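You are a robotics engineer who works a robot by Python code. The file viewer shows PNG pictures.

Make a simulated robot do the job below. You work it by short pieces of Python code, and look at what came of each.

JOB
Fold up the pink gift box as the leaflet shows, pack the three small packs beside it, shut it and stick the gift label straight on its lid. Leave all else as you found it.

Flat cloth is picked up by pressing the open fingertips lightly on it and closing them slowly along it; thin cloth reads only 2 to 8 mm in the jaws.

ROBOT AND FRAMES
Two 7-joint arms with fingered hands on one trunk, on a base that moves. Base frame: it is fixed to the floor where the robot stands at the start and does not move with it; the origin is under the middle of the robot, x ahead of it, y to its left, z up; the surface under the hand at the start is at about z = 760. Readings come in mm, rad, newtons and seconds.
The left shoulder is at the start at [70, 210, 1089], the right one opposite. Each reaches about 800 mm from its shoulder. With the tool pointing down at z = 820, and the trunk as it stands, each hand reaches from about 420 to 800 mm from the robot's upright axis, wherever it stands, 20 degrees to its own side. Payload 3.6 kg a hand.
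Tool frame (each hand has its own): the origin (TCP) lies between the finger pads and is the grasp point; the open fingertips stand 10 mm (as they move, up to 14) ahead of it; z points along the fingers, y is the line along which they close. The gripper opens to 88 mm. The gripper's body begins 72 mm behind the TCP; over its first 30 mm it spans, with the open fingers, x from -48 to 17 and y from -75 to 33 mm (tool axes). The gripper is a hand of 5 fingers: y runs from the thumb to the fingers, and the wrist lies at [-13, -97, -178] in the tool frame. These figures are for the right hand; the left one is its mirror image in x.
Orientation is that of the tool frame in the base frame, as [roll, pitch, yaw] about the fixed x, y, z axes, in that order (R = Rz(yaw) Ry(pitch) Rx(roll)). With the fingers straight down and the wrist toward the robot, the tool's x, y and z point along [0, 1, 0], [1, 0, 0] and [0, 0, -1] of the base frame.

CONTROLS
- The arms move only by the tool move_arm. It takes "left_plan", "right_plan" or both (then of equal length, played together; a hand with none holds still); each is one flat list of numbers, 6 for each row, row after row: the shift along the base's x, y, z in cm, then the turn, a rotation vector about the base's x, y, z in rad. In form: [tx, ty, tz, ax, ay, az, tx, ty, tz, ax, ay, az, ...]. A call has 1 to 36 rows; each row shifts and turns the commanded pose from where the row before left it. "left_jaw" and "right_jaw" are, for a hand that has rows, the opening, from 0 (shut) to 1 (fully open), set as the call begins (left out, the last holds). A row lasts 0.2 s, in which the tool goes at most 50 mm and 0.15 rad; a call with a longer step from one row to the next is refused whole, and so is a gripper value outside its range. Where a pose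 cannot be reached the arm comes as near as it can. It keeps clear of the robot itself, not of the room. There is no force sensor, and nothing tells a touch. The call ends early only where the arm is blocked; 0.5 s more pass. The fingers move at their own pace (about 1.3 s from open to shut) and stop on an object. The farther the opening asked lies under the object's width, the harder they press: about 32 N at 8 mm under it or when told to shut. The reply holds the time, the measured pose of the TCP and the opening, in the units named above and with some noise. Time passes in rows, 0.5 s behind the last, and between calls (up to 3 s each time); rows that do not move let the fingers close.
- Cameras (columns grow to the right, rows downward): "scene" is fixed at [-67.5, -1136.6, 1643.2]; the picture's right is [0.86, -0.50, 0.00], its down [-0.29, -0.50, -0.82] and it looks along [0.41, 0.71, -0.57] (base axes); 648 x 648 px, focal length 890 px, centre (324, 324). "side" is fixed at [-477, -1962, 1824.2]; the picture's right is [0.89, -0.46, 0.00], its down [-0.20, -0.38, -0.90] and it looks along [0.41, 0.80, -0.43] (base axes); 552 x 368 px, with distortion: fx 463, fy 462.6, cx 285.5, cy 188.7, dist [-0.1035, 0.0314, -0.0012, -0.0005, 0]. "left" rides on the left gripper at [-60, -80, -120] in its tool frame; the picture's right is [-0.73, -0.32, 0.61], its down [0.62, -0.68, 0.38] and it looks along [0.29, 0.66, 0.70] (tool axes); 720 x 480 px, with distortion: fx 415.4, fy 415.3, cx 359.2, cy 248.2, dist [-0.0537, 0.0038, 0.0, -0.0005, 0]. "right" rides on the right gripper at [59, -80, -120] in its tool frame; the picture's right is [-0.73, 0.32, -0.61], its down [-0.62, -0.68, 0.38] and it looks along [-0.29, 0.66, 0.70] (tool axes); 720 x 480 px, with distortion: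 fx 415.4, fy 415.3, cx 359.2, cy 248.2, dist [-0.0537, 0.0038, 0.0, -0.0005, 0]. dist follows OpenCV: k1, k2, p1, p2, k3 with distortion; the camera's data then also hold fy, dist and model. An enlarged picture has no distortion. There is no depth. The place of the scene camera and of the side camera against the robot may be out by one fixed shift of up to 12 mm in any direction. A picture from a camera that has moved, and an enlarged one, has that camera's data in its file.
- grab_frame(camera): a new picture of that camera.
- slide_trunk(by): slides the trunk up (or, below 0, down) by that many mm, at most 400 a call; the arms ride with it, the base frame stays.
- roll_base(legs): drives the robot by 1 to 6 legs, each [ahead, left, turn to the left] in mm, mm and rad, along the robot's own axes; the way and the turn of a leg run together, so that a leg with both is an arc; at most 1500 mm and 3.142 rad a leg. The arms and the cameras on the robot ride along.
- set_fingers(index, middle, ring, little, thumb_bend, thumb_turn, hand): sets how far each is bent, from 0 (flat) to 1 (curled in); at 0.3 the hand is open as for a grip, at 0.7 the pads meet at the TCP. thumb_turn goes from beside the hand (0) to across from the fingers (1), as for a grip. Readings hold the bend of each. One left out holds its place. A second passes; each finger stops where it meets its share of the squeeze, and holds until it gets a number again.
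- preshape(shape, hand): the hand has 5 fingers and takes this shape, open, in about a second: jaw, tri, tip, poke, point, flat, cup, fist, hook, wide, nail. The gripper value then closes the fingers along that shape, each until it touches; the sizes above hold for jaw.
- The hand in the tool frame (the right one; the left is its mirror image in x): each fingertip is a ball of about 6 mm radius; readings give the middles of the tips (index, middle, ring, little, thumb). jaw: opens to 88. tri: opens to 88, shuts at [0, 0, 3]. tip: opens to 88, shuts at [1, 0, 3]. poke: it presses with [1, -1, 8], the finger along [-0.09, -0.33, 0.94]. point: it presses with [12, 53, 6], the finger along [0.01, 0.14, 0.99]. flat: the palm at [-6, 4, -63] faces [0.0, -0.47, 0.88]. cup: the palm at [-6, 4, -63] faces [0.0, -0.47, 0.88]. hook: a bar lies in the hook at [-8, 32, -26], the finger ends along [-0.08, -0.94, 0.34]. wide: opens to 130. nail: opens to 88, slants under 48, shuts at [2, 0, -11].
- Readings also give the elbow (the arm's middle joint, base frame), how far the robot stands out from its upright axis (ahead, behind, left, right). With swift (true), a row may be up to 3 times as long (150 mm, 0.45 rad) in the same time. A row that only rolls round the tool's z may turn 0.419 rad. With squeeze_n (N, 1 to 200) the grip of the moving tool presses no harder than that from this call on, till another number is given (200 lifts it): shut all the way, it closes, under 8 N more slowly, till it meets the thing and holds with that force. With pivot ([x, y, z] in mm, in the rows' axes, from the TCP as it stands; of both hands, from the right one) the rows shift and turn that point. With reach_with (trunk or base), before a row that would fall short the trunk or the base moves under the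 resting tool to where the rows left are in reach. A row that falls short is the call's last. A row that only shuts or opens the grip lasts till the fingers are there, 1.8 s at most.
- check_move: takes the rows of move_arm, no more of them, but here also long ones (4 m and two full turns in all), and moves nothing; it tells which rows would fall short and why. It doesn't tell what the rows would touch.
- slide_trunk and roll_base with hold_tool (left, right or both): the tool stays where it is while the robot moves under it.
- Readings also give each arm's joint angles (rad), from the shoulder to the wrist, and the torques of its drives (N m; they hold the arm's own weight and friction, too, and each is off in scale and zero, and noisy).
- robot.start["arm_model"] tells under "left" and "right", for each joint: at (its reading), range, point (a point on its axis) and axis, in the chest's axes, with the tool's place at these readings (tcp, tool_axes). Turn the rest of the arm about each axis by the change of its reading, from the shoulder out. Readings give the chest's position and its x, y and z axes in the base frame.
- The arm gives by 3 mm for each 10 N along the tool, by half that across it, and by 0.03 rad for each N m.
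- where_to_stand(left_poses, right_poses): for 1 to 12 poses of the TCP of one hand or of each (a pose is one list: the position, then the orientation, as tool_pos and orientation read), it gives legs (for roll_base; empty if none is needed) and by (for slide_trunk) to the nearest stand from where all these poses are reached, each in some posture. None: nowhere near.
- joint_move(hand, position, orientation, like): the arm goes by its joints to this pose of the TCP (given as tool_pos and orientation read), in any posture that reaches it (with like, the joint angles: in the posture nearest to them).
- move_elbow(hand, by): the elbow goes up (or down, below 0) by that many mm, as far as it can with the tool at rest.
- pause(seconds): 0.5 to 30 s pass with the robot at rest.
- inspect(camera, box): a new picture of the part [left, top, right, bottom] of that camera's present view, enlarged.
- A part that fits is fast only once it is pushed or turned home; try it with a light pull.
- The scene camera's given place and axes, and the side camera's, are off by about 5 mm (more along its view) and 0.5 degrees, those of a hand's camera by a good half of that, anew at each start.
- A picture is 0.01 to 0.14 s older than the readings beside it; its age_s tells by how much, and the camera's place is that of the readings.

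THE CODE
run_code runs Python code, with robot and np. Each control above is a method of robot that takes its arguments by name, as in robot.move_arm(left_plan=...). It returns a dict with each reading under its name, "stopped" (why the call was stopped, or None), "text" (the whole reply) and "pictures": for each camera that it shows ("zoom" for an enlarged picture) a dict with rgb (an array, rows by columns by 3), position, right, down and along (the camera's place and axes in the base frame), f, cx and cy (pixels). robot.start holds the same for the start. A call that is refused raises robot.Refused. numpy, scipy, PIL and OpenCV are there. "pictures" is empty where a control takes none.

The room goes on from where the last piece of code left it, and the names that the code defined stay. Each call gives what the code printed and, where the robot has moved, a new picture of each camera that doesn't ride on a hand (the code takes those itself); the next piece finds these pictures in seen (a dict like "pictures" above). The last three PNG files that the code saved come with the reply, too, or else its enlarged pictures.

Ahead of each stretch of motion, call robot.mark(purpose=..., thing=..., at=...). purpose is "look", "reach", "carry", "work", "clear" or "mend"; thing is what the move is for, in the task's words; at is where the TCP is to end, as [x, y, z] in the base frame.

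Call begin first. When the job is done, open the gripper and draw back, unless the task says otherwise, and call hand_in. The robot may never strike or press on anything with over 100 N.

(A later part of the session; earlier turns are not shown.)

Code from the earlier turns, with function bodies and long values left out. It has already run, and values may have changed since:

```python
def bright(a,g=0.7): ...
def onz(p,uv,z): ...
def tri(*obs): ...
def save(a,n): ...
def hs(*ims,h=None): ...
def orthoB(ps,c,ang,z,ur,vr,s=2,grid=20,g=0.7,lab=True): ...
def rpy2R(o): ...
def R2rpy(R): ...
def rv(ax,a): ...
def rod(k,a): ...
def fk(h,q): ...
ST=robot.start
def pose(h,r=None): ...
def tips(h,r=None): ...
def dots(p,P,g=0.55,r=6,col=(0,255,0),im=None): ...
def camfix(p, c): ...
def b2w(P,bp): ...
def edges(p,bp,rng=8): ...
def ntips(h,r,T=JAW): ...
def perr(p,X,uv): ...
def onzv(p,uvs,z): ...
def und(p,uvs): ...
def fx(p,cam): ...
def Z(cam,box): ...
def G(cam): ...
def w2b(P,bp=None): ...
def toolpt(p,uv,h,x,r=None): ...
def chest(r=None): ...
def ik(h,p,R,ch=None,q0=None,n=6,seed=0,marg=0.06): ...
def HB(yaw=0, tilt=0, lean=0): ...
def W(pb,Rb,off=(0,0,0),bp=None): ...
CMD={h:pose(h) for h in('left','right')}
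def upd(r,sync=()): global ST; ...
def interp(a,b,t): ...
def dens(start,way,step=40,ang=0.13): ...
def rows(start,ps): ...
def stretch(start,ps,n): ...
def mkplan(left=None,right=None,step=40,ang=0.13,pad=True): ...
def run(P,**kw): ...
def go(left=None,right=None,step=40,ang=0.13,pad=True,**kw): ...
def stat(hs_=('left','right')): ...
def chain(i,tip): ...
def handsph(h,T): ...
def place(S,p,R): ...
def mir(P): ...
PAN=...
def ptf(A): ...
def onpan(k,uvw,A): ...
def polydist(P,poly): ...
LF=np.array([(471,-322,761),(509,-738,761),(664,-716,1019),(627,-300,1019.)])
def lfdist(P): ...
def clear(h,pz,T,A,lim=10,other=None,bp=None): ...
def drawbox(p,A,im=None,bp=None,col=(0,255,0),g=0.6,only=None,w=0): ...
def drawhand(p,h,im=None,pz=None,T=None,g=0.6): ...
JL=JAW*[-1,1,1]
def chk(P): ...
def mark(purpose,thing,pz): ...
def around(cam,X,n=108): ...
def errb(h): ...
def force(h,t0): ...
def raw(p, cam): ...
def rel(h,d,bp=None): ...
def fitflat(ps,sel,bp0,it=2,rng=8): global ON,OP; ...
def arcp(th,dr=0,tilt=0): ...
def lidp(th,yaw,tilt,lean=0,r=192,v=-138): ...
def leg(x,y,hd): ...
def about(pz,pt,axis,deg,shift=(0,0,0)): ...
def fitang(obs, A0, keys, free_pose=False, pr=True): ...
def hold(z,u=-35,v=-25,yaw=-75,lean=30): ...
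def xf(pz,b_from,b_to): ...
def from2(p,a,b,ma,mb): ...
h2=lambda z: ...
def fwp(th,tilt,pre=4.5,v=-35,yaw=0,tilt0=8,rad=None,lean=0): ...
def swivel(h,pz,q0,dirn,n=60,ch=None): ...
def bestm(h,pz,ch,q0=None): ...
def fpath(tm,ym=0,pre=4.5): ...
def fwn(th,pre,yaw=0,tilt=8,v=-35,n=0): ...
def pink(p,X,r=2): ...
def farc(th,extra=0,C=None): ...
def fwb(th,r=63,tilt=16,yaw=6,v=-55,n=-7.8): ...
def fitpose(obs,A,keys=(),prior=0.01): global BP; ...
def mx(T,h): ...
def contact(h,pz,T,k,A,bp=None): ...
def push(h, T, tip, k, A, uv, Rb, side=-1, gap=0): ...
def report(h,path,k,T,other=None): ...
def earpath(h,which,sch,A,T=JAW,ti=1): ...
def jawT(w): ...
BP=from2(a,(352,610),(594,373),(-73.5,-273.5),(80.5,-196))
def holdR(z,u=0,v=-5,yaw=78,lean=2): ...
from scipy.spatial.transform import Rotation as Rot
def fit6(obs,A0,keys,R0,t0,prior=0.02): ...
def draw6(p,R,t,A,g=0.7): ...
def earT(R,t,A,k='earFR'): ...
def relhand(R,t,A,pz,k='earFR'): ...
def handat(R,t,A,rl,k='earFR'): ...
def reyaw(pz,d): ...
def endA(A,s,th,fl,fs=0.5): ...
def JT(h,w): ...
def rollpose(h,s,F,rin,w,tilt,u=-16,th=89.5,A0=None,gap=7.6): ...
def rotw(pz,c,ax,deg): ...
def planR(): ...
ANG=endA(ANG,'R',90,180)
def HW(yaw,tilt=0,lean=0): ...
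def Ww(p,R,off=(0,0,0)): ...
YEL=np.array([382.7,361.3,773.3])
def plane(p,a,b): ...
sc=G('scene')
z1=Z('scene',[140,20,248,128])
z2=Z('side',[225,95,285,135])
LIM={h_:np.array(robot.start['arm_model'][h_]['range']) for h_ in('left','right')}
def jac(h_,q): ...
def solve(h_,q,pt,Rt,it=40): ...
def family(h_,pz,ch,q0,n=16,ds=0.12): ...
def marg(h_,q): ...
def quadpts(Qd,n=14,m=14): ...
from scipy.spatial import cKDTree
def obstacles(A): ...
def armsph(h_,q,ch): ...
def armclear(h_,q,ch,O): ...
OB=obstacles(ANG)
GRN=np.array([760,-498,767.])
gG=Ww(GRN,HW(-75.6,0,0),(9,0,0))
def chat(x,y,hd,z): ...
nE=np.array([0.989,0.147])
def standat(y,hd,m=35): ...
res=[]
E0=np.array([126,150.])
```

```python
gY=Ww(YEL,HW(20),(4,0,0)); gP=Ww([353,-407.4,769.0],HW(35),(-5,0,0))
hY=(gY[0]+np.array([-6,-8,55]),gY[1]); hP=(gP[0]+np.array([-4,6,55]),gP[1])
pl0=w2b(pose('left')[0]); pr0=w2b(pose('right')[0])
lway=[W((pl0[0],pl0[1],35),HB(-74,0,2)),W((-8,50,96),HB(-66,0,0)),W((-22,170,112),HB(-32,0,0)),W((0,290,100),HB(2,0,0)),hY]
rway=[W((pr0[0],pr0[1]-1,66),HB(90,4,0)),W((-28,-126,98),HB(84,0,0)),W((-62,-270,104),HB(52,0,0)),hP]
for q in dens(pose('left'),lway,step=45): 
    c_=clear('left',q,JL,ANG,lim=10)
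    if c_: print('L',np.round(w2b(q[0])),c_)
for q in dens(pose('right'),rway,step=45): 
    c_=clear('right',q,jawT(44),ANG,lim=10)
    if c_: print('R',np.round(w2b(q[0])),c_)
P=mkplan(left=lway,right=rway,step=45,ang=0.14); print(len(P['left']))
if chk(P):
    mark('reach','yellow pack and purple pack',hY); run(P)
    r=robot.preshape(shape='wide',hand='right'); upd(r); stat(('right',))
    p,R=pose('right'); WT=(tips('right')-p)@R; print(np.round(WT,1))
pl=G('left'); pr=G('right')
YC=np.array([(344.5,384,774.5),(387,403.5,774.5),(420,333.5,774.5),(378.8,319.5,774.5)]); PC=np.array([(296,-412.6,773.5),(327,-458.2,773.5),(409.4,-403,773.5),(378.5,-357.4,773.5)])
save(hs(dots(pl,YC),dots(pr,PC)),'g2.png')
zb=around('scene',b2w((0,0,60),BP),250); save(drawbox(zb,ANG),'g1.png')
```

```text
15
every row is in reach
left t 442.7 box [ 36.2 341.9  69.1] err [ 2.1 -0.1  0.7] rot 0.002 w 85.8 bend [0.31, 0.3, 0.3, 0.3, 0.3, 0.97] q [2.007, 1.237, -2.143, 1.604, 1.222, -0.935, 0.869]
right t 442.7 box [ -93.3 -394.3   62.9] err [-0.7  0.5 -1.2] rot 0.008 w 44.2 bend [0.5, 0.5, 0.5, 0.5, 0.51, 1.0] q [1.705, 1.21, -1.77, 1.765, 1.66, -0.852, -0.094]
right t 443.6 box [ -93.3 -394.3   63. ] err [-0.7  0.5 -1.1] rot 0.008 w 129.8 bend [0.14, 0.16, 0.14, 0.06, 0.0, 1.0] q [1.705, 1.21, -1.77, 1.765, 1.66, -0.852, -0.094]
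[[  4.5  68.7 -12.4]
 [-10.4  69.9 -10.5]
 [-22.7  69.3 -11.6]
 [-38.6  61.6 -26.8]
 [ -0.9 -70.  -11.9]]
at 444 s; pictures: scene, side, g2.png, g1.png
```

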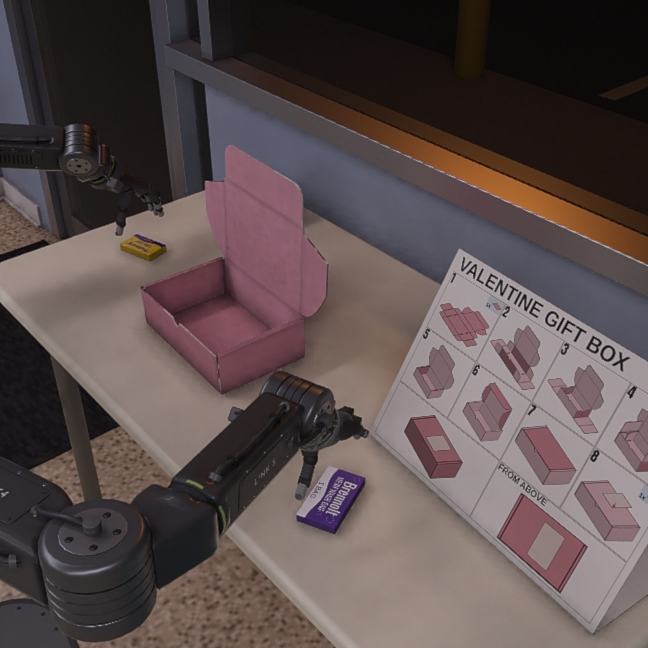

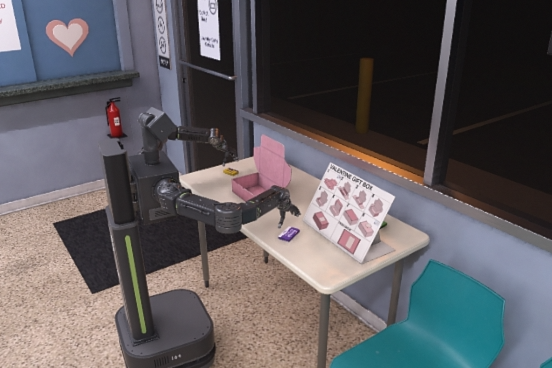

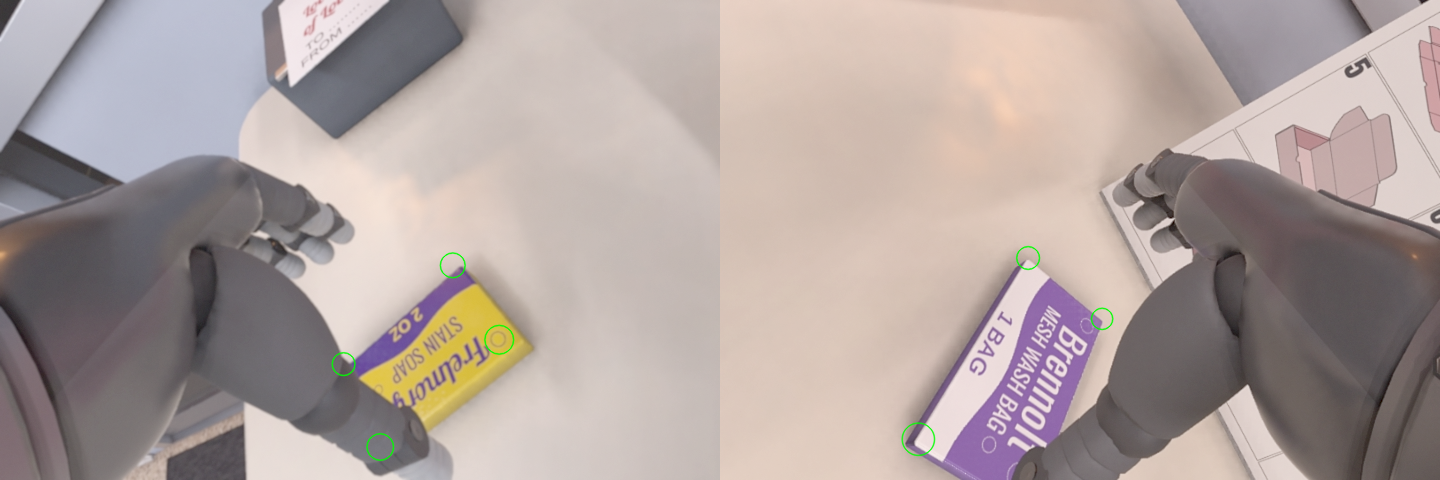

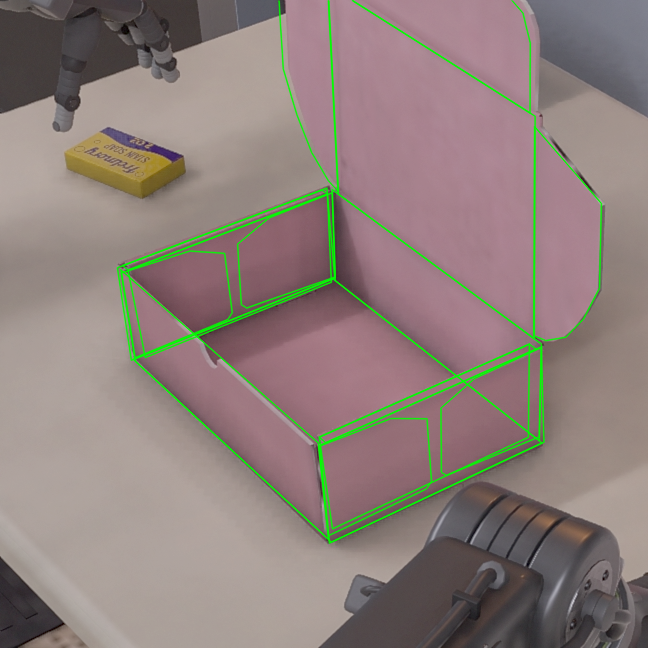

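```python
zl=Z('left',[330,250,570,410]); zy=around('scene',np.array([382,355,770.]),108); zsl=Z('left',[0,0,240,160]); zlab=Z('left',[240,0,480,160])
save(hs(bright(zl['rgb'],0.9),bright(zy['rgb'],0.7),h=648),'g1.png'); save(hs(bright(zsl['rgb'],1),bright(zlab['rgb'],1)),'g2.png')
print([np.round(onz(pl,q,774.5)[:2],1).tolist() for q in [(462,267),(529,343),(355,369)]])
```

```text
[[417.5, 329.1], [374.5, 308.0], [382.9, 396.2]]
at 444 s; pictures: g1.png, g2.png
```

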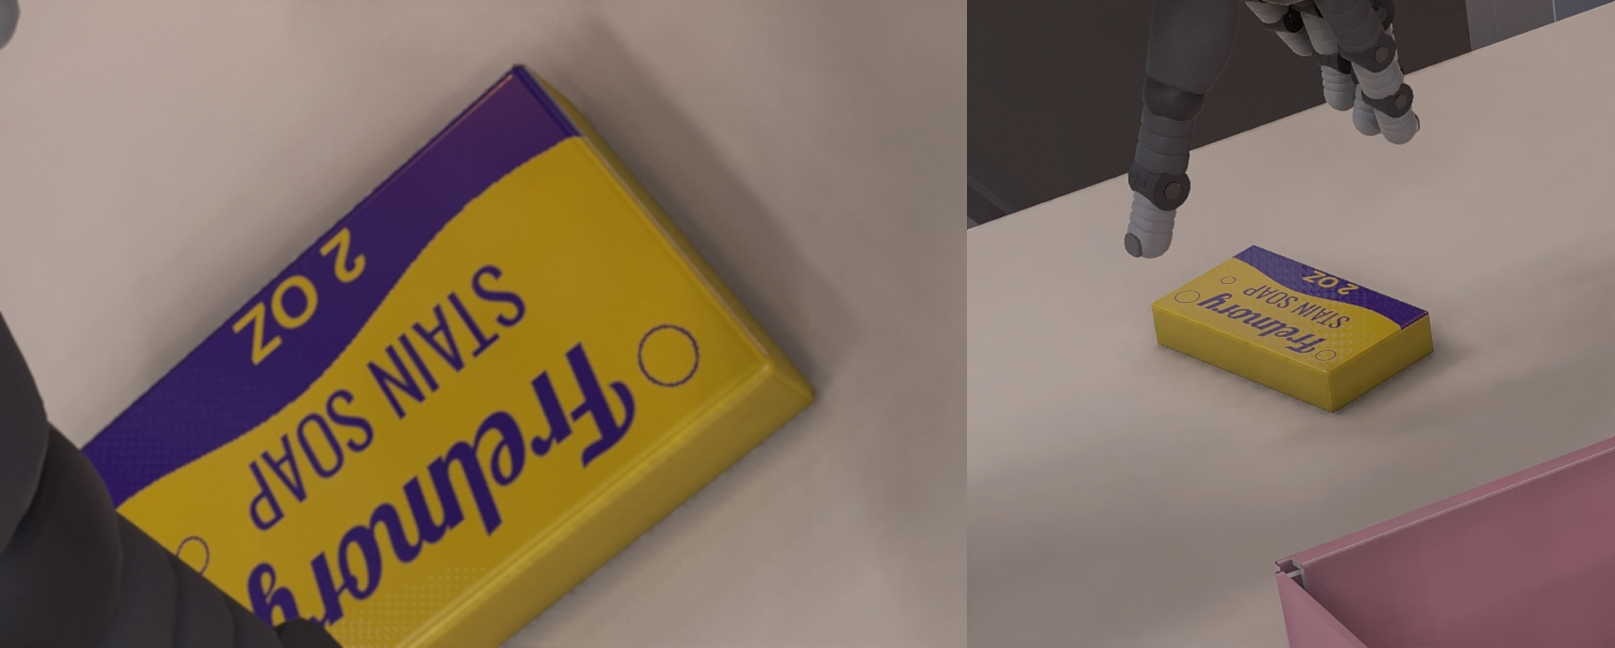

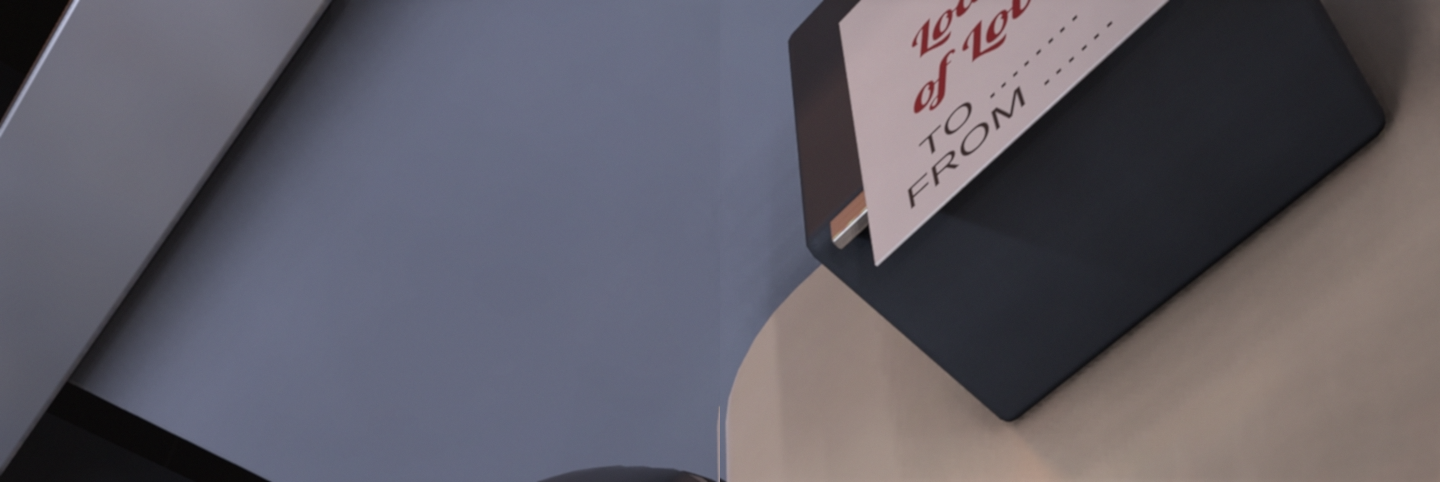

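```python
k_=zl['rgb'].shape[0]/648
a=tri((zl,(520*k_,66*k_)),(zy,(461,311))); b=tri((zl,(770*k_,365*k_)),(zy,(360,373))); c_=tri((zl,(814*k_,397*k_)),(zy,(366,411))); print(a,b,c_)
print([np.round(onz(zl,(x*k_,y*k_),776)[:2],1).tolist() for x,y in [(520,66),(770,365),(82,447),(400,640)]])
print([np.round(onz(zy,q,776)[:2],1).tolist() for q in [(461,311),(360,373),(185,304),(285,246)]])
s=1.08
print('sill corner',tri((z1,(133*s,141*s)),(z2,(136.4,128.3))))
def line3(p1,a1,b1,p2,a2,b2):
    n1,o1=plane(p1,a1,b1); n2,o2=plane(p2,a2,b2); d=np.cross(n1,n2); d/=np.linalg.norm(d)
    out=[np.linalg.solve(np.array([n1,n2,[0,1,0]]),[n1@o1,n2@o2,y]) for y in (600,300,-400)]; return np.round(d,3),np.round(out)
print('top',line3(zsl,(0,135),(77,0),z1,(133*s,141*s),(600*s,352*s)))
print('bottom',line3(zsl,(0,478),(332,0),z1,(186*s,270*s),(600*s,470*s)))
zs2=Z('scene',[500,190,648,338]); save(bright(zs2['rgb'],0.7),'g1.png')
```

```text
(array([417.7, 328.7, 776.9]), [1.0, 1.0]) (array([375.6, 309.5, 776.7]), [0.5, 0.5]) (array([375.6, 309.5, 762.5]), [0.6, 0.6])
[[417.1, 328.9], [375.3, 309.7], [386.3, 397.7], [356.0, 355.4]]
[[419.3, 331.0], [376.5, 310.9], [344.0, 382.6], [385.9, 402.1]]
sill corner (array([663.1, 878.7, 977.8]), [0.6, 0.6])
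top (array([-0.157,  0.988, -0.002]), array([[ 721.,  600.,  970.],
       [ 769.,  300.,  970.],
       [ 880., -400.,  971.]]))
bottom (array([-0.153,  0.988, -0.001]), array([[ 721.,  600.,  920.],
       [ 768.,  300.,  921.],
       [ 876., -400.,  922.]]))
at 444 s; pictures: g1.png
```

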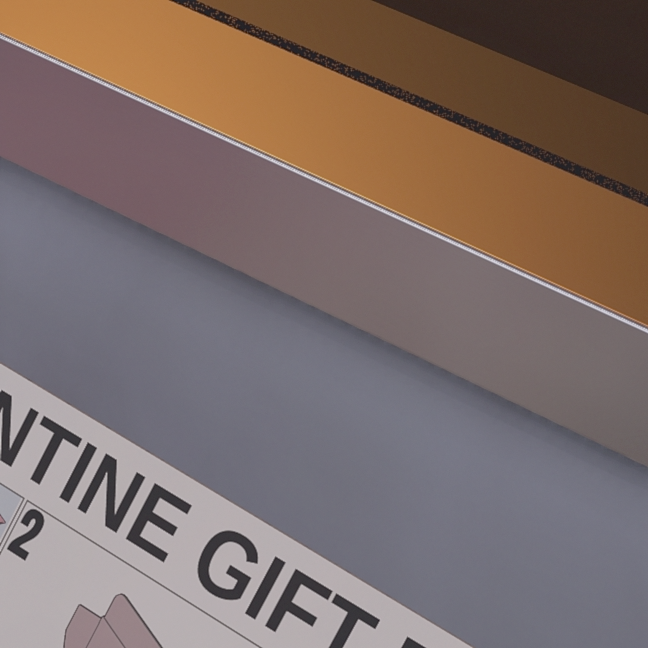

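```python
print(np.round(onz(zs2,(0,37),970)),np.round(onz(zs2,(648,330),970)))
gY=Ww([380.8-1.5,354.5,773.8],HW(23),(4,0,0)); gP=Ww([353+0.7,-407.4,767.5],HW(35),(-5,0,0))
mark('reach','yellow pack and purple pack',gY)
go(left=[gY+(14,)],right=[gP+(14,)],left_jaw=0.8,right_jaw=0.95)
print(np.round(tips('right'),1)); print(np.round(tips('left'),1))
r=robot.move_arm(left_plan=[0]*6,right_plan=[0]*6,left_jaw=0.3,right_jaw=0.6,squeeze_n=10); upd(r); stat()
print(np.round(tips('right'),1)); print(np.round(tips('left'),1))
pl=G('left'); pr=G('right'); save(hs(pl['rgb'],pr['rgb']),'g2.png')
save(hs(bright(around('scene',np.array([382,355,780.]),108)['rgb']),bright(around('scene',np.array([353,-407,780.]),130)['rgb'])),'g1.png')
```

```text
[ 837. -142.  970.] [ 881. -418.  970.]
left t 445.3 box [ 36.5 341.7  14.9] err [-0.5 -1.2  1. ] rot 0.007 w 72.8 bend [0.37, 0.38, 0.38, 0.38, 0.37, 0.98] q [1.857, 1.218, -2.103, 1.585, 1.121, -0.88, 0.997]
right t 445.3 box [ -89.1 -399.6    7.8] err [-0.4  1.7  0.2] rot 0.007 w 123.9 bend [0.17, 0.17, 0.15, 0.02, 0.0, 1.0] q [1.581, 1.189, -1.766, 1.717, 1.627, -0.75, -0.131]
[[ 402.6 -359.2  776.4]
 [ 411.9 -369.9  774.5]
 [ 419.6 -381.6  779.2]
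 [ 424.  -396.6  796.8]
 [ 294.8 -440.7  778.2]]
[[420.7 360.6 771.5]
 [414.9 373.7 771.7]
 [410.2 386.1 774.6]
 [405.3 399.5 787.3]
 [341.9 332.9 771.7]]
left t 446.9 box [ 36.4 341.6  14.8] err [-0.5 -1.3  0.9] rot 0.007 w 40.9 bend [0.52, 0.52, 0.54, 0.58, 0.5, 0.99] q [1.857, 1.218, -2.103, 1.585, 1.119, -0.878, 0.998]
right t 446.9 box [ -90.8 -400.     8.4] err [-2.1  1.3  0.8] rot 0.004 w 101.4 bend [0.27, 0.29, 0.3, 0.35, 0.1, 1.0] q [1.581, 1.192, -1.765, 1.719, 1.628, -0.747, -0.134]
[[ 388.6 -367.1  767.3]
 [ 396.9 -379.4  766.3]
 [ 402.1 -392.3  767.4]
 [ 405.8 -406.   782.6]
 [ 301.5 -436.3  771.3]]
[[406.6 355.4 771.7]
 [399.4 368.3 770.5]
 [393.9 379.8 774.8]
 [386.8 391.3 784.7]
 [352.3 337.3 771.8]]
at 447 s; pictures: scene, side, g2.png, g1.png
```

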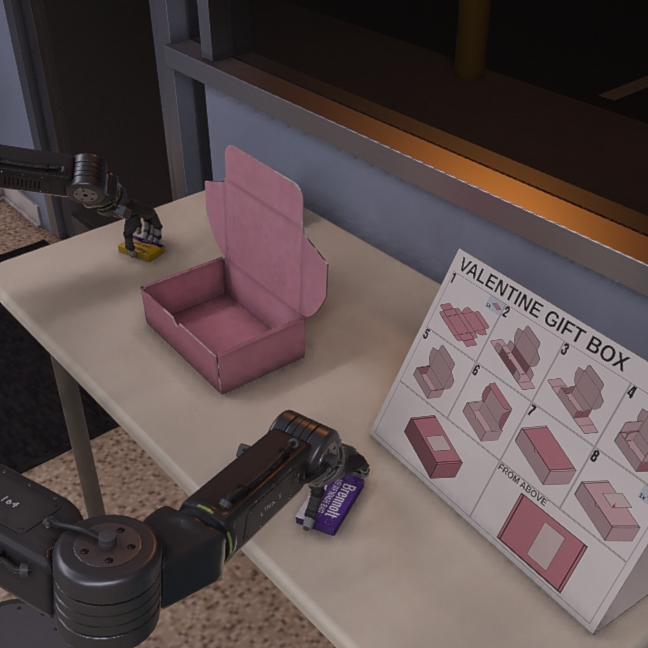

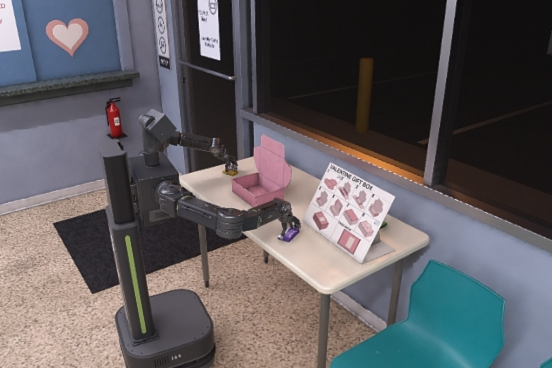

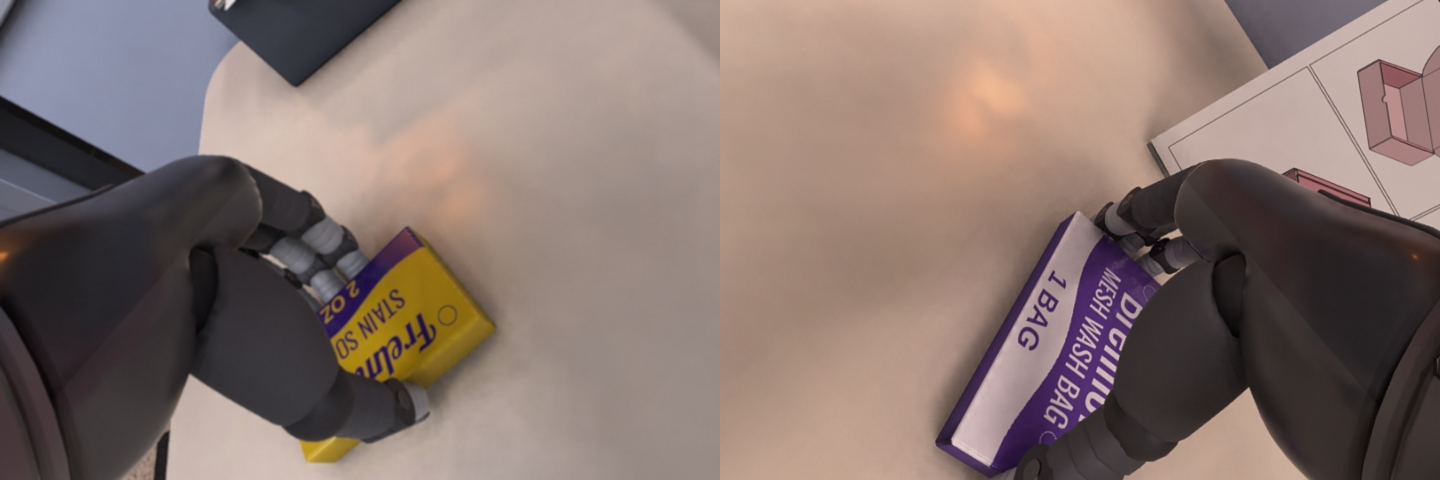

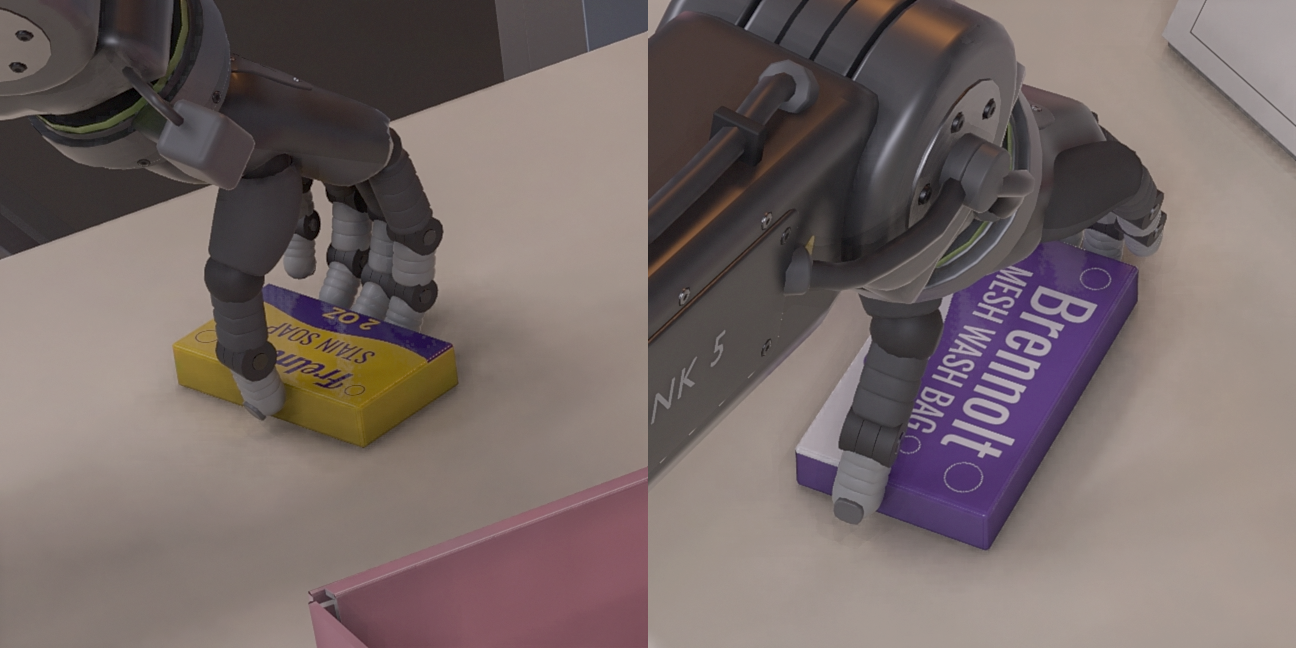

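```python
def relobj(h_,c,yaw):
    p,R=CMD[h_]; Ro=Rot.from_euler('z',yaw,degrees=True).as_matrix(); return Ro.T@(p-np.array(c)),Ro.T@R
def atobj(rl,cb,yawb):
    Ro=Rot.from_euler('z',np.radians(yawb)+BP[2]).as_matrix(); return (b2w(cb,BP)+Ro@rl[0],Ro@rl[1])
rP=relobj('right',(353,-407.4,760),33.9); rY=relobj('left',(380.8,354.5,760),24.5)
c0=w2b(np.array([353,-407.4,760.])); y0=33.9-np.degrees(BP[2]); print(c0,y0)
rway=[atobj(rP,(c0[0],c0[1],12),y0)+(12,),atobj(rP,(c0[0]+3,c0[1]+25,60),y0+8),atobj(rP,(-55,-230,100),y0+38),atobj(rP,(-36,-70,102),86),atobj(rP,(-31,-38,72),90),atobj(rP,(-31,-36,16),90)+(25,),atobj(rP,(-31,-36,3.3),90)+(7,)]
p,R=pose('right'); TW=(tips('right')-p)@R
for q in dens(CMD['right'],rway,step=35):
    c_={k:v for k,v in clear('right',q,TW,ANG,lim=10).items() if k not in('table',)}
    if c_: print(np.round(w2b(q[0])),c_)
P=mkplan(right=rway,step=42); print(len(P['right']))
if chk(P):
    mark('carry','purple pack',rway[-1][:2]); run(P)
pr=G('right'); save(drawbox(pr,ANG),'g2.png')
save(drawbox(around('scene',b2w((0,0,40),BP),220),ANG),'g1.png')
```

```text
[ -87.057 -405.643    0.055] 26.596503218382885
[-36. -36.  17.] {'base': ('mid2', 6.6)}
[-36. -36.  11.] {'base': ('mid2', 0.2)}
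19
every row is in reach
right t 451.1 box [-36.7 -34.1  11.8] err [-1.1  1.4  1. ] rot 0.005 w 94.2 bend [0.27, 0.3, 0.31, 0.35, 0.12, 0.97] q [1.477, 0.183, -1.593, 1.103, 2.021, -1.073, -0.958]
at 451 s; pictures: scene, side, g2.png, g1.png
```

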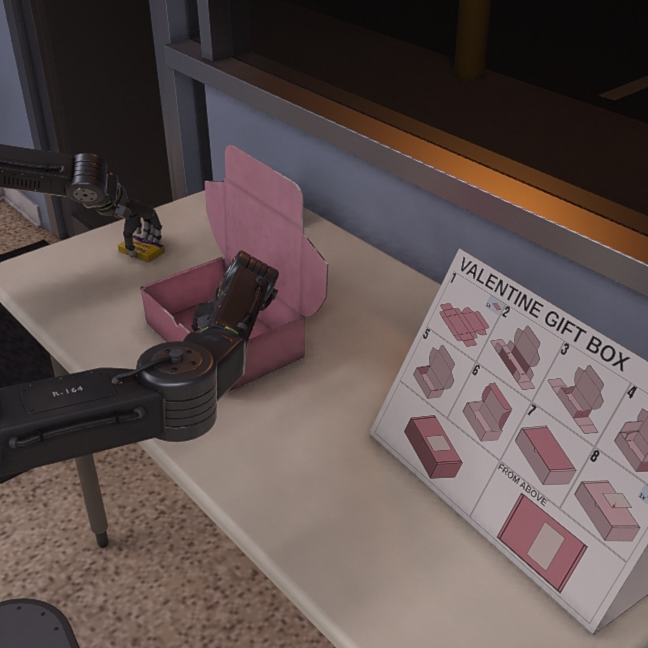

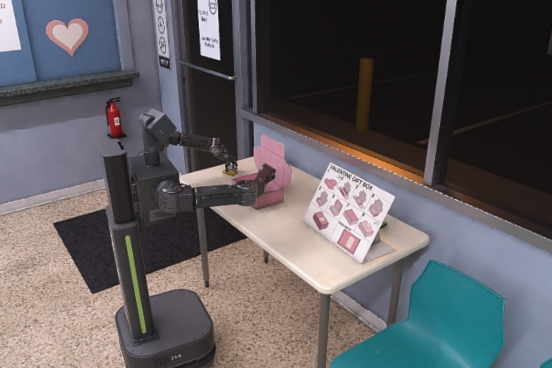

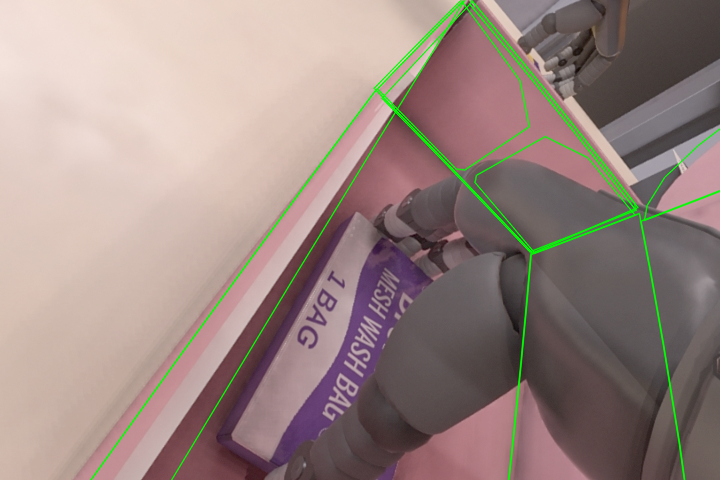

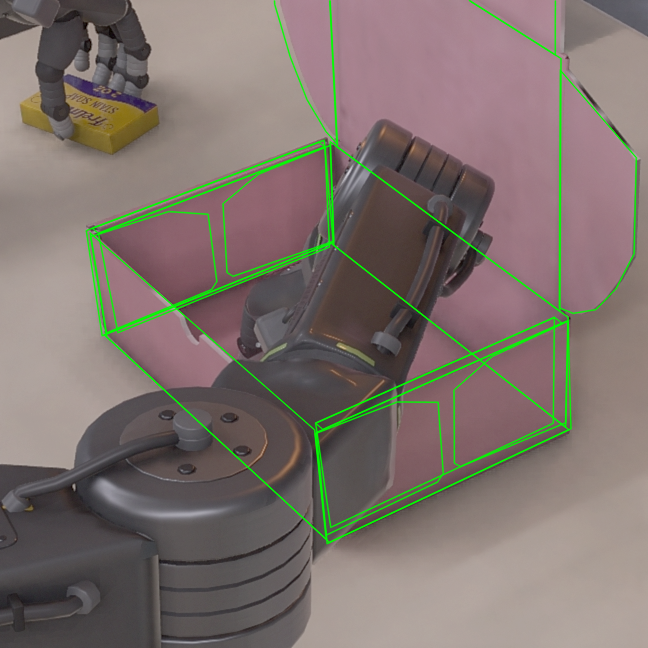

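```python
def armclear(h_,q,ch,O):
    S,N,J0=armsph(h_,q,ch); res={}
    for k,t in O.items():
        d=t.query(S[:,:3])[0]-S[:,3]; i=d.argmin(); res[k]=(round(d[i]),N[i])
    d=((877+0.157*(-400-S[:,1]))-S[:,0])*0.988-S[:,3]; i=d.argmin(); res['sill']=(round(d[i]),N[i])
    d=S[:,2]-760-S[:,3]; i=d.argmin(); res['table']=(round(d[i]),N[i])
    return res,J0
res=[]
for lean,yw_ in ((-12,-76),(-18,-76),(-12,-82)):
  g=Ww(GRN,HW(yw_,0,lean),(9,0,0))
  for hd in (-0.55,-0.75,-0.95):
    for y in (-320,-380,-440,-500):
      x=round(standat(y,hd,32))
      for z in (1160,1220,1280):
        ch=chat(x,y,hd,z); F=[q for q in family('left',g,ch,(1.0,1.1,-1.7,1.3,2.3,-0.4,-1),n=10,ds=0.2) if marg('left',q)>0.1]
        if len(F)<4: continue
        cl=np.array([min(v[0] for k,v in armclear('left',q,ch,OB)[0].items() if k in('board','box')) for q in F])
        res.append((int(np.median(cl)),int(cl.max()),int(cl.min()),len(F),lean,yw_,hd,x,y,z))
res.sort(reverse=True)
for r_ in res[:22]: print(r_)
```

```text
(24, 31, 7, 14, -18, -76, -0.55, 170, -380, 1160)
(24, 29, 6, 14, -18, -76, -0.75, 142, -320, 1160)
(24, 26, 22, 9, -12, -82, -0.95, 150, -500, 1160)
(22, 30, -4, 15, -12, -76, -0.75, 142, -320, 1160)
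(21, 33, 14, 14, -18, -76, -0.75, 151, -380, 1160)
(21, 31, -1, 15, -12, -76, -0.55, 170, -380, 1160)
(21, 28, 5, 14, -12, -82, -0.75, 142, -320, 1160)
(21, 22, 2, 14, -18, -76, -0.55, 161, -320, 1160)
(20, 32, 6, 15, -12, -82, -0.55, 170, -380, 1160)
(19, 35, 13, 15, -12, -82, -0.75, 151, -380, 1160)
(19, 34, 6, 15, -12, -76, -0.75, 151, -380, 1160)
(19, 28, 14, 14, -18, -76, -0.95, 124, -320, 1160)
(19, 23, -8, 15, -12, -76, -0.55, 161, -320, 1160)
(19, 22, 16, 6, -12, -76, -0.95, 150, -500, 1160)
(18, 31, 4, 14, -18, -76, -0.55, 179, -440, 1160)
(18, 21, 0, 14, -12, -82, -0.55, 161, -320, 1160)
(17, 30, -4, 16, -12, -82, -0.95, 141, -440, 1160)
(17, 29, 11, 15, -12, -76, -0.95, 124, -320, 1160)
(16, 29, 11, 14, -18, -76, -0.95, 133, -380, 1160)
(16, 28, 13, 14, -12, -82, -0.95, 124, -320, 1160)
(16, 26, -3, 14, -18, -76, -0.95, 141, -440, 1160)
(15, 35, 3, 15, -12, -82, -0.55, 179, -440, 1160)
at 451 s; pictures: none, as the robot has not moved
```

```python
for lean,yw_,hd,y,z in [(-12,-76,-0.75,-380,1160),(-12,-76,-0.75,-380,1220),(-12,-76,-0.75,-440,1220),(-18,-76,-0.7,-420,1200),(-12,-76,-0.7,-420,1110)]:
    g=Ww(GRN,HW(yw_,0,lean),(9,0,0)); x=round(standat(y,hd,32)); ch=chat(x,y,hd,z)
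    F=[q for q in family('left',g,ch,(1.0,1.1,-1.7,1.3,2.3,-0.4,-1),n=14,ds=0.2) if marg('left',q)>0.05]
    print(lean,hd,x,y,z,len(F))
    for q in F[::3]:
        r_,J0=armclear('left',q,ch,OB); print('   ',np.round(q,2),'sh',np.round(J0[1]),'elb',np.round(J0[3]),{k:v for k,v in r_.items() if k!='table'})
```

```text
-12 -0.75 151 -380 1160 18
    [ 1.52  1.01 -2.28  1.38  2.68 -0.39 -1.01] sh [ 345. -275. 1160.] elb [ 646. -216. 1133.] {'board': (34, 'fore'), 'wedge': (55, 'cam'), 'box': (123, 'upper'), 'sill': (47, 'wrist')}
    [ 1.32  1.07 -1.95  1.38  2.31 -0.46 -0.77] sh [ 345. -275. 1160.] elb [ 639. -197. 1108.] {'board': (26, 'fore'), 'wedge': (55, 'cam'), 'box': (105, 'upper'), 'sill': (47, 'wrist')}
    [ 1.04  1.1  -1.54  1.38  2.02 -0.58 -0.62] sh [ 345. -275. 1160.] elb [ 627. -183. 1078.] {'board': (20, 'fore'), 'wedge': (55, 'cam'), 'box': (84, 'upper'), 'sill': (47, 'wrist')}
    [ 0.75  1.06 -1.11  1.38  1.78 -0.72 -0.54] sh [ 345. -275. 1160.] elb [ 612. -175. 1044.] {'board': (17, 'fore'), 'wedge': (55, 'cam'), 'box': (57, 'upper'), 'sill': (47, 'wrist')}
    [ 0.5   0.95 -0.67  1.38  1.55 -0.9  -0.51] sh [ 345. -275. 1160.] elb [ 590. -176. 1002.] {'board': (17, 'fore'), 'wedge': (55, 'cam'), 'box': (24, 'upper'), 'sill': (47, 'wrist')}
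    [ 0.34  0.75 -0.26  1.38  1.29 -1.14 -0.56] sh [ 345. -275. 1160.] elb [ 560. -197.  953.] {'board': (10, 'fore'), 'wedge': (55, 'cam'), 'box': (5, 'upper'), 'sill': (47, 'wrist')}
-12 -0.75 151 -380 1220 18
    [ 1.23  0.94 -2.05  1.19  2.71 -0.41 -1.15] sh [ 345. -275. 1220.] elb [ 639. -231. 1141.] {'board': (31, 'fore'), 'wedge': (55, 'cam'), 'box': (144, 'upper'), 'sill': (47, 'wrist')}
    [ 1.04  0.98 -1.71  1.19  2.33 -0.48 -0.91] sh [ 345. -275. 1220.] elb [ 629. -214. 1118.] {'board': (20, 'fore'), 'wedge': (55, 'cam'), 'box': (123, 'upper'), 'sill': (47, 'wrist')}
    [ 0.8   0.97 -1.31  1.19  2.   -0.59 -0.76] sh [ 345. -275. 1220.] elb [ 614. -201. 1089.] {'board': (8, 'fore'), 'wedge': (55, 'cam'), 'box': (100, 'elbow'), 'sill': (47, 'wrist')}
    [ 0.57  0.9  -0.88  1.19  1.71 -0.75 -0.69] sh [ 345. -275. 1220.] elb [ 593. -197. 1055.] {'board': (-2, 'fore'), 'wedge': (55, 'cam'), 'box': (61, 'elbow'), 'sill': (47, 'wrist')}
    [ 0.39  0.75 -0.46  1.19  1.42 -0.95 -0.69] sh [ 345. -275. 1220.] elb [ 564. -206. 1015.] {'board': (-9, 'fore'), 'wedge': (55, 'cam'), 'box': (24, 'elbow'), 'sill': (47, 'wrist')}
    [ 0.32  0.53 -0.07  1.19  1.12 -1.18 -0.77] sh [ 345. -275. 1220.] elb [ 531. -238.  977.] {'board': (-22, 'fore'), 'wedge': (47, 'fore'), 'box': (24, 'elbow'), 'sill': (47, 'wrist')}
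-12 -0.75 160 -440 1220 18
    [ 1.19  1.1  -2.02  1.31  2.72 -0.41 -1.25] sh [ 354. -335. 1220.] elb [ 639. -242. 1150.] {'board': (34, 'fore'), 'wedge': (55, 'cam'), 'box': (168, 'upper'), 'sill': (47, 'wrist')}
    [ 0.95  1.13 -1.66  1.31  2.38 -0.47 -1.03] sh [ 354. -335. 1220.] elb [ 627. -226. 1128.] {'board': (21, 'fore'), 'wedge': (55, 'cam'), 'box': (142, 'elbow'), 'sill': (47, 'wrist')}
    [ 0.68  1.12 -1.25  1.31  2.09 -0.57 -0.87] sh [ 354. -335. 1220.] elb [ 612. -214. 1103.] {'board': (7, 'fore'), 'wedge': (55, 'cam'), 'box': (112, 'elbow'), 'sill': (47, 'wrist')}
    [ 0.42  1.05 -0.82  1.31  1.83 -0.71 -0.78] sh [ 354. -335. 1220.] elb [ 592. -208. 1071.] {'board': (-7, 'fore'), 'wedge': (55, 'cam'), 'box': (75, 'elbow'), 'sill': (47, 'wrist')}
    [ 0.22  0.89 -0.4   1.31  1.55 -0.91 -0.75] sh [ 354. -335. 1220.] elb [ 563. -214. 1030.] {'board': (-16, 'fore'), 'wedge': (55, 'cam'), 'box': (34, 'elbow'), 'sill': (47, 'wrist')}
    [ 0.15  0.65 -0.02  1.31  1.26 -1.16 -0.8 ] sh [ 354. -335. 1220.] elb [ 529. -243.  984.] {'board': (-25, 'fore'), 'wedge': (46, 'fore'), 'box': (28, 'elbow'), 'sill': (47, 'wrist')}
-18 -0.7 162 -420 1200 16
    [ 1.26  0.99 -2.04  1.22  2.74 -0.55 -1.16] sh [ 350. -305. 1200.] elb [ 642. -233. 1130.] {'board': (33, 'fore'), 'wedge': (69, 'cam'), 'box': (146, 'upper'), 'sill': (29, 'wrist')}
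    [ 1.03  1.03 -1.67  1.22  2.39 -0.62 -0.96] sh [ 350. -305. 1200.] elb [ 630. -216. 1105.] {'board': (22, 'fore'), 'wedge': (69, 'cam'), 'box': (124, 'upper'), 'sill': (29, 'wrist')}
    [ 0.78  1.01 -1.25  1.22  2.09 -0.73 -0.82] sh [ 350. -305. 1200.] elb [ 614. -206. 1075.] {'board': (12, 'fore'), 'wedge': (69, 'cam'), 'box': (92, 'elbow'), 'sill': (29, 'wrist')}
    [ 0.54  0.93 -0.82  1.22  1.81 -0.88 -0.73] sh [ 350. -305. 1200.] elb [ 593. -204. 1040.] {'board': (4, 'fore'), 'wedge': (69, 'cam'), 'box': (56, 'elbow'), 'sill': (29, 'wrist')}
    [ 0.37  0.77 -0.41  1.22  1.51 -1.08 -0.71] sh [ 350. -305. 1200.] elb [ 566. -217.  999.] {'board': (-3, 'fore'), 'wedge': (69, 'cam'), 'box': (28, 'elbow'), 'sill': (29, 'wrist')}
    [ 0.31  0.55 -0.03  1.22  1.2  -1.32 -0.77] sh [ 350. -305. 1200.] elb [ 536. -252.  960.] {'board': (-27, 'fore'), 'wedge': (48, 'fore'), 'box': (39, 'elbow'), 'sill': (29, 'wrist')}
-12 -0.7 162 -420 1110 19
    [ 1.79  1.08 -2.48  1.56  2.62 -0.41 -0.93] sh [ 350. -305. 1110.] elb [ 643. -209. 1124.] {'board': (30, 'fore'), 'wedge': (55, 'cam'), 'box': (112, 'upper'), 'sill': (47, 'wrist')}
    [ 1.57  1.17 -2.14  1.56  2.27 -0.5  -0.7 ] sh [ 350. -305. 1110.] elb [ 636. -190. 1096.] {'board': (24, 'fore'), 'wedge': (55, 'cam'), 'box': (91, 'upper'), 'sill': (47, 'wrist')}
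    [ 1.27  1.21 -1.72  1.56  2.03 -0.61 -0.56] sh [ 350. -305. 1110.] elb [ 627. -176. 1066.] {'board': (22, 'fore'), 'wedge': (55, 'cam'), 'box': (67, 'upper'), 'sill': (47, 'wrist')}
    [ 0.93  1.2  -1.28  1.56  1.85 -0.72 -0.49] sh [ 350. -305. 1110.] elb [ 616. -168. 1036.] {'board': (23, 'fore'), 'wedge': (55, 'cam'), 'box': (45, 'upper'), 'sill': (47, 'wrist')}
    [ 0.61  1.13 -0.84  1.56  1.68 -0.87 -0.45] sh [ 350. -305. 1110.] elb [ 602. -166.  999.] {'board': (27, 'fore'), 'wedge': (55, 'cam'), 'box': (21, 'upper'), 'sill': (47, 'wrist')}
    [ 0.38  0.96 -0.41  1.56  1.47 -1.08 -0.45] sh [ 350. -305. 1110.] elb [ 579. -177.  949.] {'board': (27, 'fore'), 'wedge': (55, 'cam'), 'box': (6, 'upper'), 'sill': (47, 'wrist')}
    [ 0.28  0.7  -0.05  1.56  1.21 -1.36 -0.52] sh [ 350. -305. 1110.] elb [ 549. -216.  892.] {'board': (15, 'fore'), 'wedge': (54, 'fore'), 'box': (15, 'elbow'), 'sill': (47, 'wrist')}
at 451 s; pictures: none, as the robot has not moved
```

```python
GS=(156,-400,-0.72); ZT=1280; ZG=1140
def r2w(st,p,R):
    Q=Rot.from_euler('z',st[2]).as_matrix(); return (np.array([st[0],st[1],0])+Q@np.array(p,float),Q@R)
def w2r(st,pz):
    Q=Rot.from_euler('z',st[2]).as_matrix(); return (Q.T@(pz[0]-np.array([st[0],st[1],0])),Q.T@pz[1])
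gG=Ww(GRN,HW(-76,0,-12),(7,0,0)); print(np.round(gG[0]))
topG=(np.array([gG[0][0]+3,-470,1135.]),gG[1])
tr=w2r(GS,topG); print('travel in robot frame',np.round(tr[0]))
S0=tuple(ST['robot x, y, heading']); dz=ZT-chest()[0][2]
trL=r2w(S0,tr[0]-np.array([0,0,dz]),tr[1]); print('travel now',np.round(trL[0]),np.round(w2b(trL[0])))
def rng(pz,ch):
    F=[q for q in family('left',pz,ch,(1.3,1.05,-1.9,1.35,2.3,-0.5,-0.8),n=14,ds=0.2) if marg('left',q)>0.05]
    return [(int(armclear('left',q,ch,OB)[1][3][2]),min(armclear('left',q,ch,OB)[0].items(),key=lambda kv:kv[1][0] if kv[0]!='table' else 999)) for q in F[::4]]
ch=chat(*GS,ZT)
for z in (1135,1060,980,907): print(z,rng((np.array([gG[0][0],np.interp(z,[907,1135],[gG[0][1],-470]),z]),gG[1]),ch))
for zc in (1230,1180,1140): print('trunk',zc,rng((gG[0]+np.array([0,0,zc-ZG]),gG[1]),chat(*GS,zc)))
```

```text
[ 753. -500.  768.]
travel in robot frame [ 498.  343. 1135.]
travel now [307. 239. 863.] [-50. 241. 103.]
1135 [(1336, ('sill', (40, 'wrist'))), (1299, ('sill', (40, 'wrist'))), (1270, ('sill', (40, 'wrist'))), (1230, ('sill', (40, 'wrist')))]
1060 [(1325, ('sill', (42, 'wrist'))), (1284, ('sill', (42, 'wrist'))), (1252, ('sill', (42, 'wrist'))), (1208, ('sill', (42, 'wrist')))]
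980 [(1304, ('sill', (44, 'wrist'))), (1262, ('sill', (44, 'wrist'))), (1223, ('sill', (44, 'wrist'))), (1173, ('sill', (44, 'wrist'))), (1098, ('sill', (44, 'wrist')))]
907 [(1272, ('board', (41, 'cam'))), (1236, ('board', (41, 'cam'))), (1195, ('board', (41, 'cam'))), (1145, ('board', (41, 'cam'))), (1078, ('board', (20, 'fore')))]
trunk 1230 [(1223, ('sill', (45, 'wrist'))), (1187, ('sill', (45, 'wrist'))), (1146, ('sill', (45, 'wrist'))), (1096, ('board', (29, 'fore'))), (1029, ('board', (-13, 'fore')))]
trunk 1180 [(1173, ('sill', (45, 'wrist'))), (1137, ('board', (42, 'fore'))), (1096, ('board', (28, 'fore'))), (1046, ('board', (11, 'fore'))), (979, ('board', (-2, 'fore')))]
trunk 1140 [(1133, ('board', (34, 'fore'))), (1097, ('board', (25, 'fore'))), (1056, ('board', (20, 'fore'))), (1006, ('board', (21, 'fore'))), (939, ('box', (7, 'upper')))]
at 451 s; pictures: none, as the robot has not moved
```

```python
parkR=r2w(S0,(400,-330,900),HW(25))
mark('clear','purple pack',parkR)
r=robot.move_arm(right_plan=[0]*6,right_jaw=0.86); upd(r); stat(('right',))
p0=w2b(CMD['right'][0])
rway=[W((p0[0],p0[1],45),HB(91,0,0)),W((p0[0]-2,p0[1]-4,100),HB(90,0,0)),W((-130,-230,135),HB(55,0,0)),parkR]
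c0=w2b(np.array([380.8,354.5,760.])); y0=24.5-np.degrees(BP[2])
lway=[atobj(rY,(c0[0],c0[1],12),y0)+(12,),atobj(rY,(c0[0]-8,c0[1]-25,58),y0-2)+(30,),atobj(rY,(0,200,98),y0-8),atobj(rY,(-26,80,98),2),atobj(rY,(-31,58,70),0),atobj(rY,(-31,57,16),0)+(25,),atobj(rY,(-31,57,2.8),0)+(7,)]
p,R=pose('left'); TL=(tips('left')-p)@R
for q in dens(CMD['left'],lway,step=35):
    c_={k:v for k,v in clear('left',q,JT('left',56),ANG,lim=10).items() if k not in('table',)}
    if c_: print(np.round(w2b(q[0])),c_)
P=mkplan(left=lway,right=rway,step=44,ang=0.14); print(len(P['left']),len(P['right']))
print([ (np.round(w2b(a[0])).tolist(),np.round(w2b(b[0])).tolist()) for a,b in zip(P['left'],P['right'])] if isinstance(P['left'][0],tuple) else type(P['left'][0]))
```

```text
right t 453.3 box [-34.9 -34.1   8.9] err [ 0.7  1.5 -1.9] rot 0.006 w 106.0 bend [0.19, 0.22, 0.2, 0.13, 0.0, 1.0] q [1.473, 0.185, -1.595, 1.107, 2.018, -1.07, -0.958]
[-32.  55.  84.] {'front': ('th2', 6.1)}
[-32.  54.  66.] {'front': ('th2', 5.3)}
[-32.  54.  48.] {'front': ('th2', 5.1)}
[-32.  54.  30.] {'front': ('th2', 5.0)}
[-32.  54.  23.] {'base': ('mid2', 8.2), 'front': ('th2', 4.9)}
[-32.  54.  17.] {'base': ('mid2', 1.6), 'front': ('th2', 4.9)}
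15 15
[([37.0, 343.0, 26.0], [-36.0, -36.0, 40.0]), ([33.0, 330.0, 49.0], [-36.0, -37.0, 65.0]), ([29.0, 318.0, 72.0], [-37.0, -39.0, 89.0]), ([19.0, 277.0, 85.0], [-46.0, -57.0, 103.0]), ([9.0, 237.0, 98.0], [-62.0, -90.0, 109.0]), ([-1.0, 196.0, 112.0], [-78.0, -123.0, 115.0]), ([-10.0, 156.0, 112.0], [-94.0, -156.0, 121.0]), ([-19.0, 117.0, 112.0], [-110.0, -189.0, 128.0]), ([-27.0, 77.0, 112.0], [-126.0, -222.0, 134.0]), ([-32.0, 55.0, 84.0], [-144.0, -254.0, 136.0]), ([-32.0, 54.0, 66.0], [-163.0, -286.0, 137.0]), ([-32.0, 54.0, 48.0], [-182.0, -318.0, 137.0]), ([-32.0, 54.0, 30.0], [-201.0, -349.0, 138.0]), ([-32.0, 54.0, 23.0], [-220.0, -381.0, 139.0]), ([-32.0, 54.0, 17.0], [-238.0, -413.0, 140.0])]
at 453 s; pictures: scene, side
```

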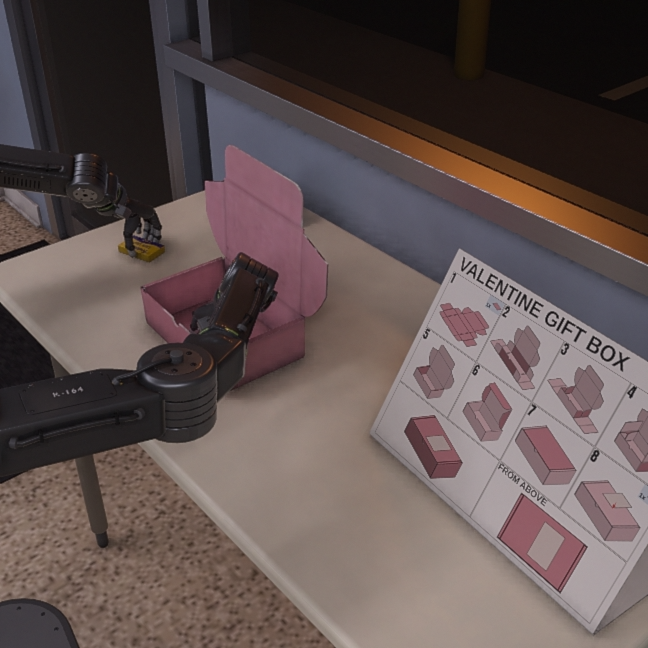

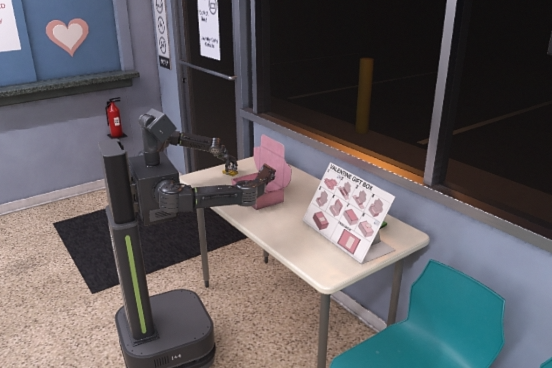

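```python
if chk(P):
    mark('carry','yellow pack',lway[-1][:2]); run(P)
pl=G('left'); save(drawbox(pl,ANG),'g2.png')
save(drawbox(around('scene',b2w((0,0,40),BP),220),ANG),'g1.png')
```

```text
every row is in reach
left t 457.6 box [-31.9  51.2  17.1] err [ 0.5 -2.5  0.5] rot 0.002 w 39.9 bend [0.51, 0.53, 0.53, 0.58, 0.5, 0.99] q [1.813, 0.756, -2.03, 1.976, 0.929, -1.131, 1.552]
right t 457.6 box [-238.5 -412.7  140.2] err [-0.  -0.   0.1] rot 0.003 w 106.0 bend [0.19, 0.22, 0.2, 0.13, 0.0, 1.0] q [1.95, 1.676, -1.646, 2.258, 1.627, -1.192, 0.175]
at 458 s; pictures: scene, side, g2.png, g1.png
```

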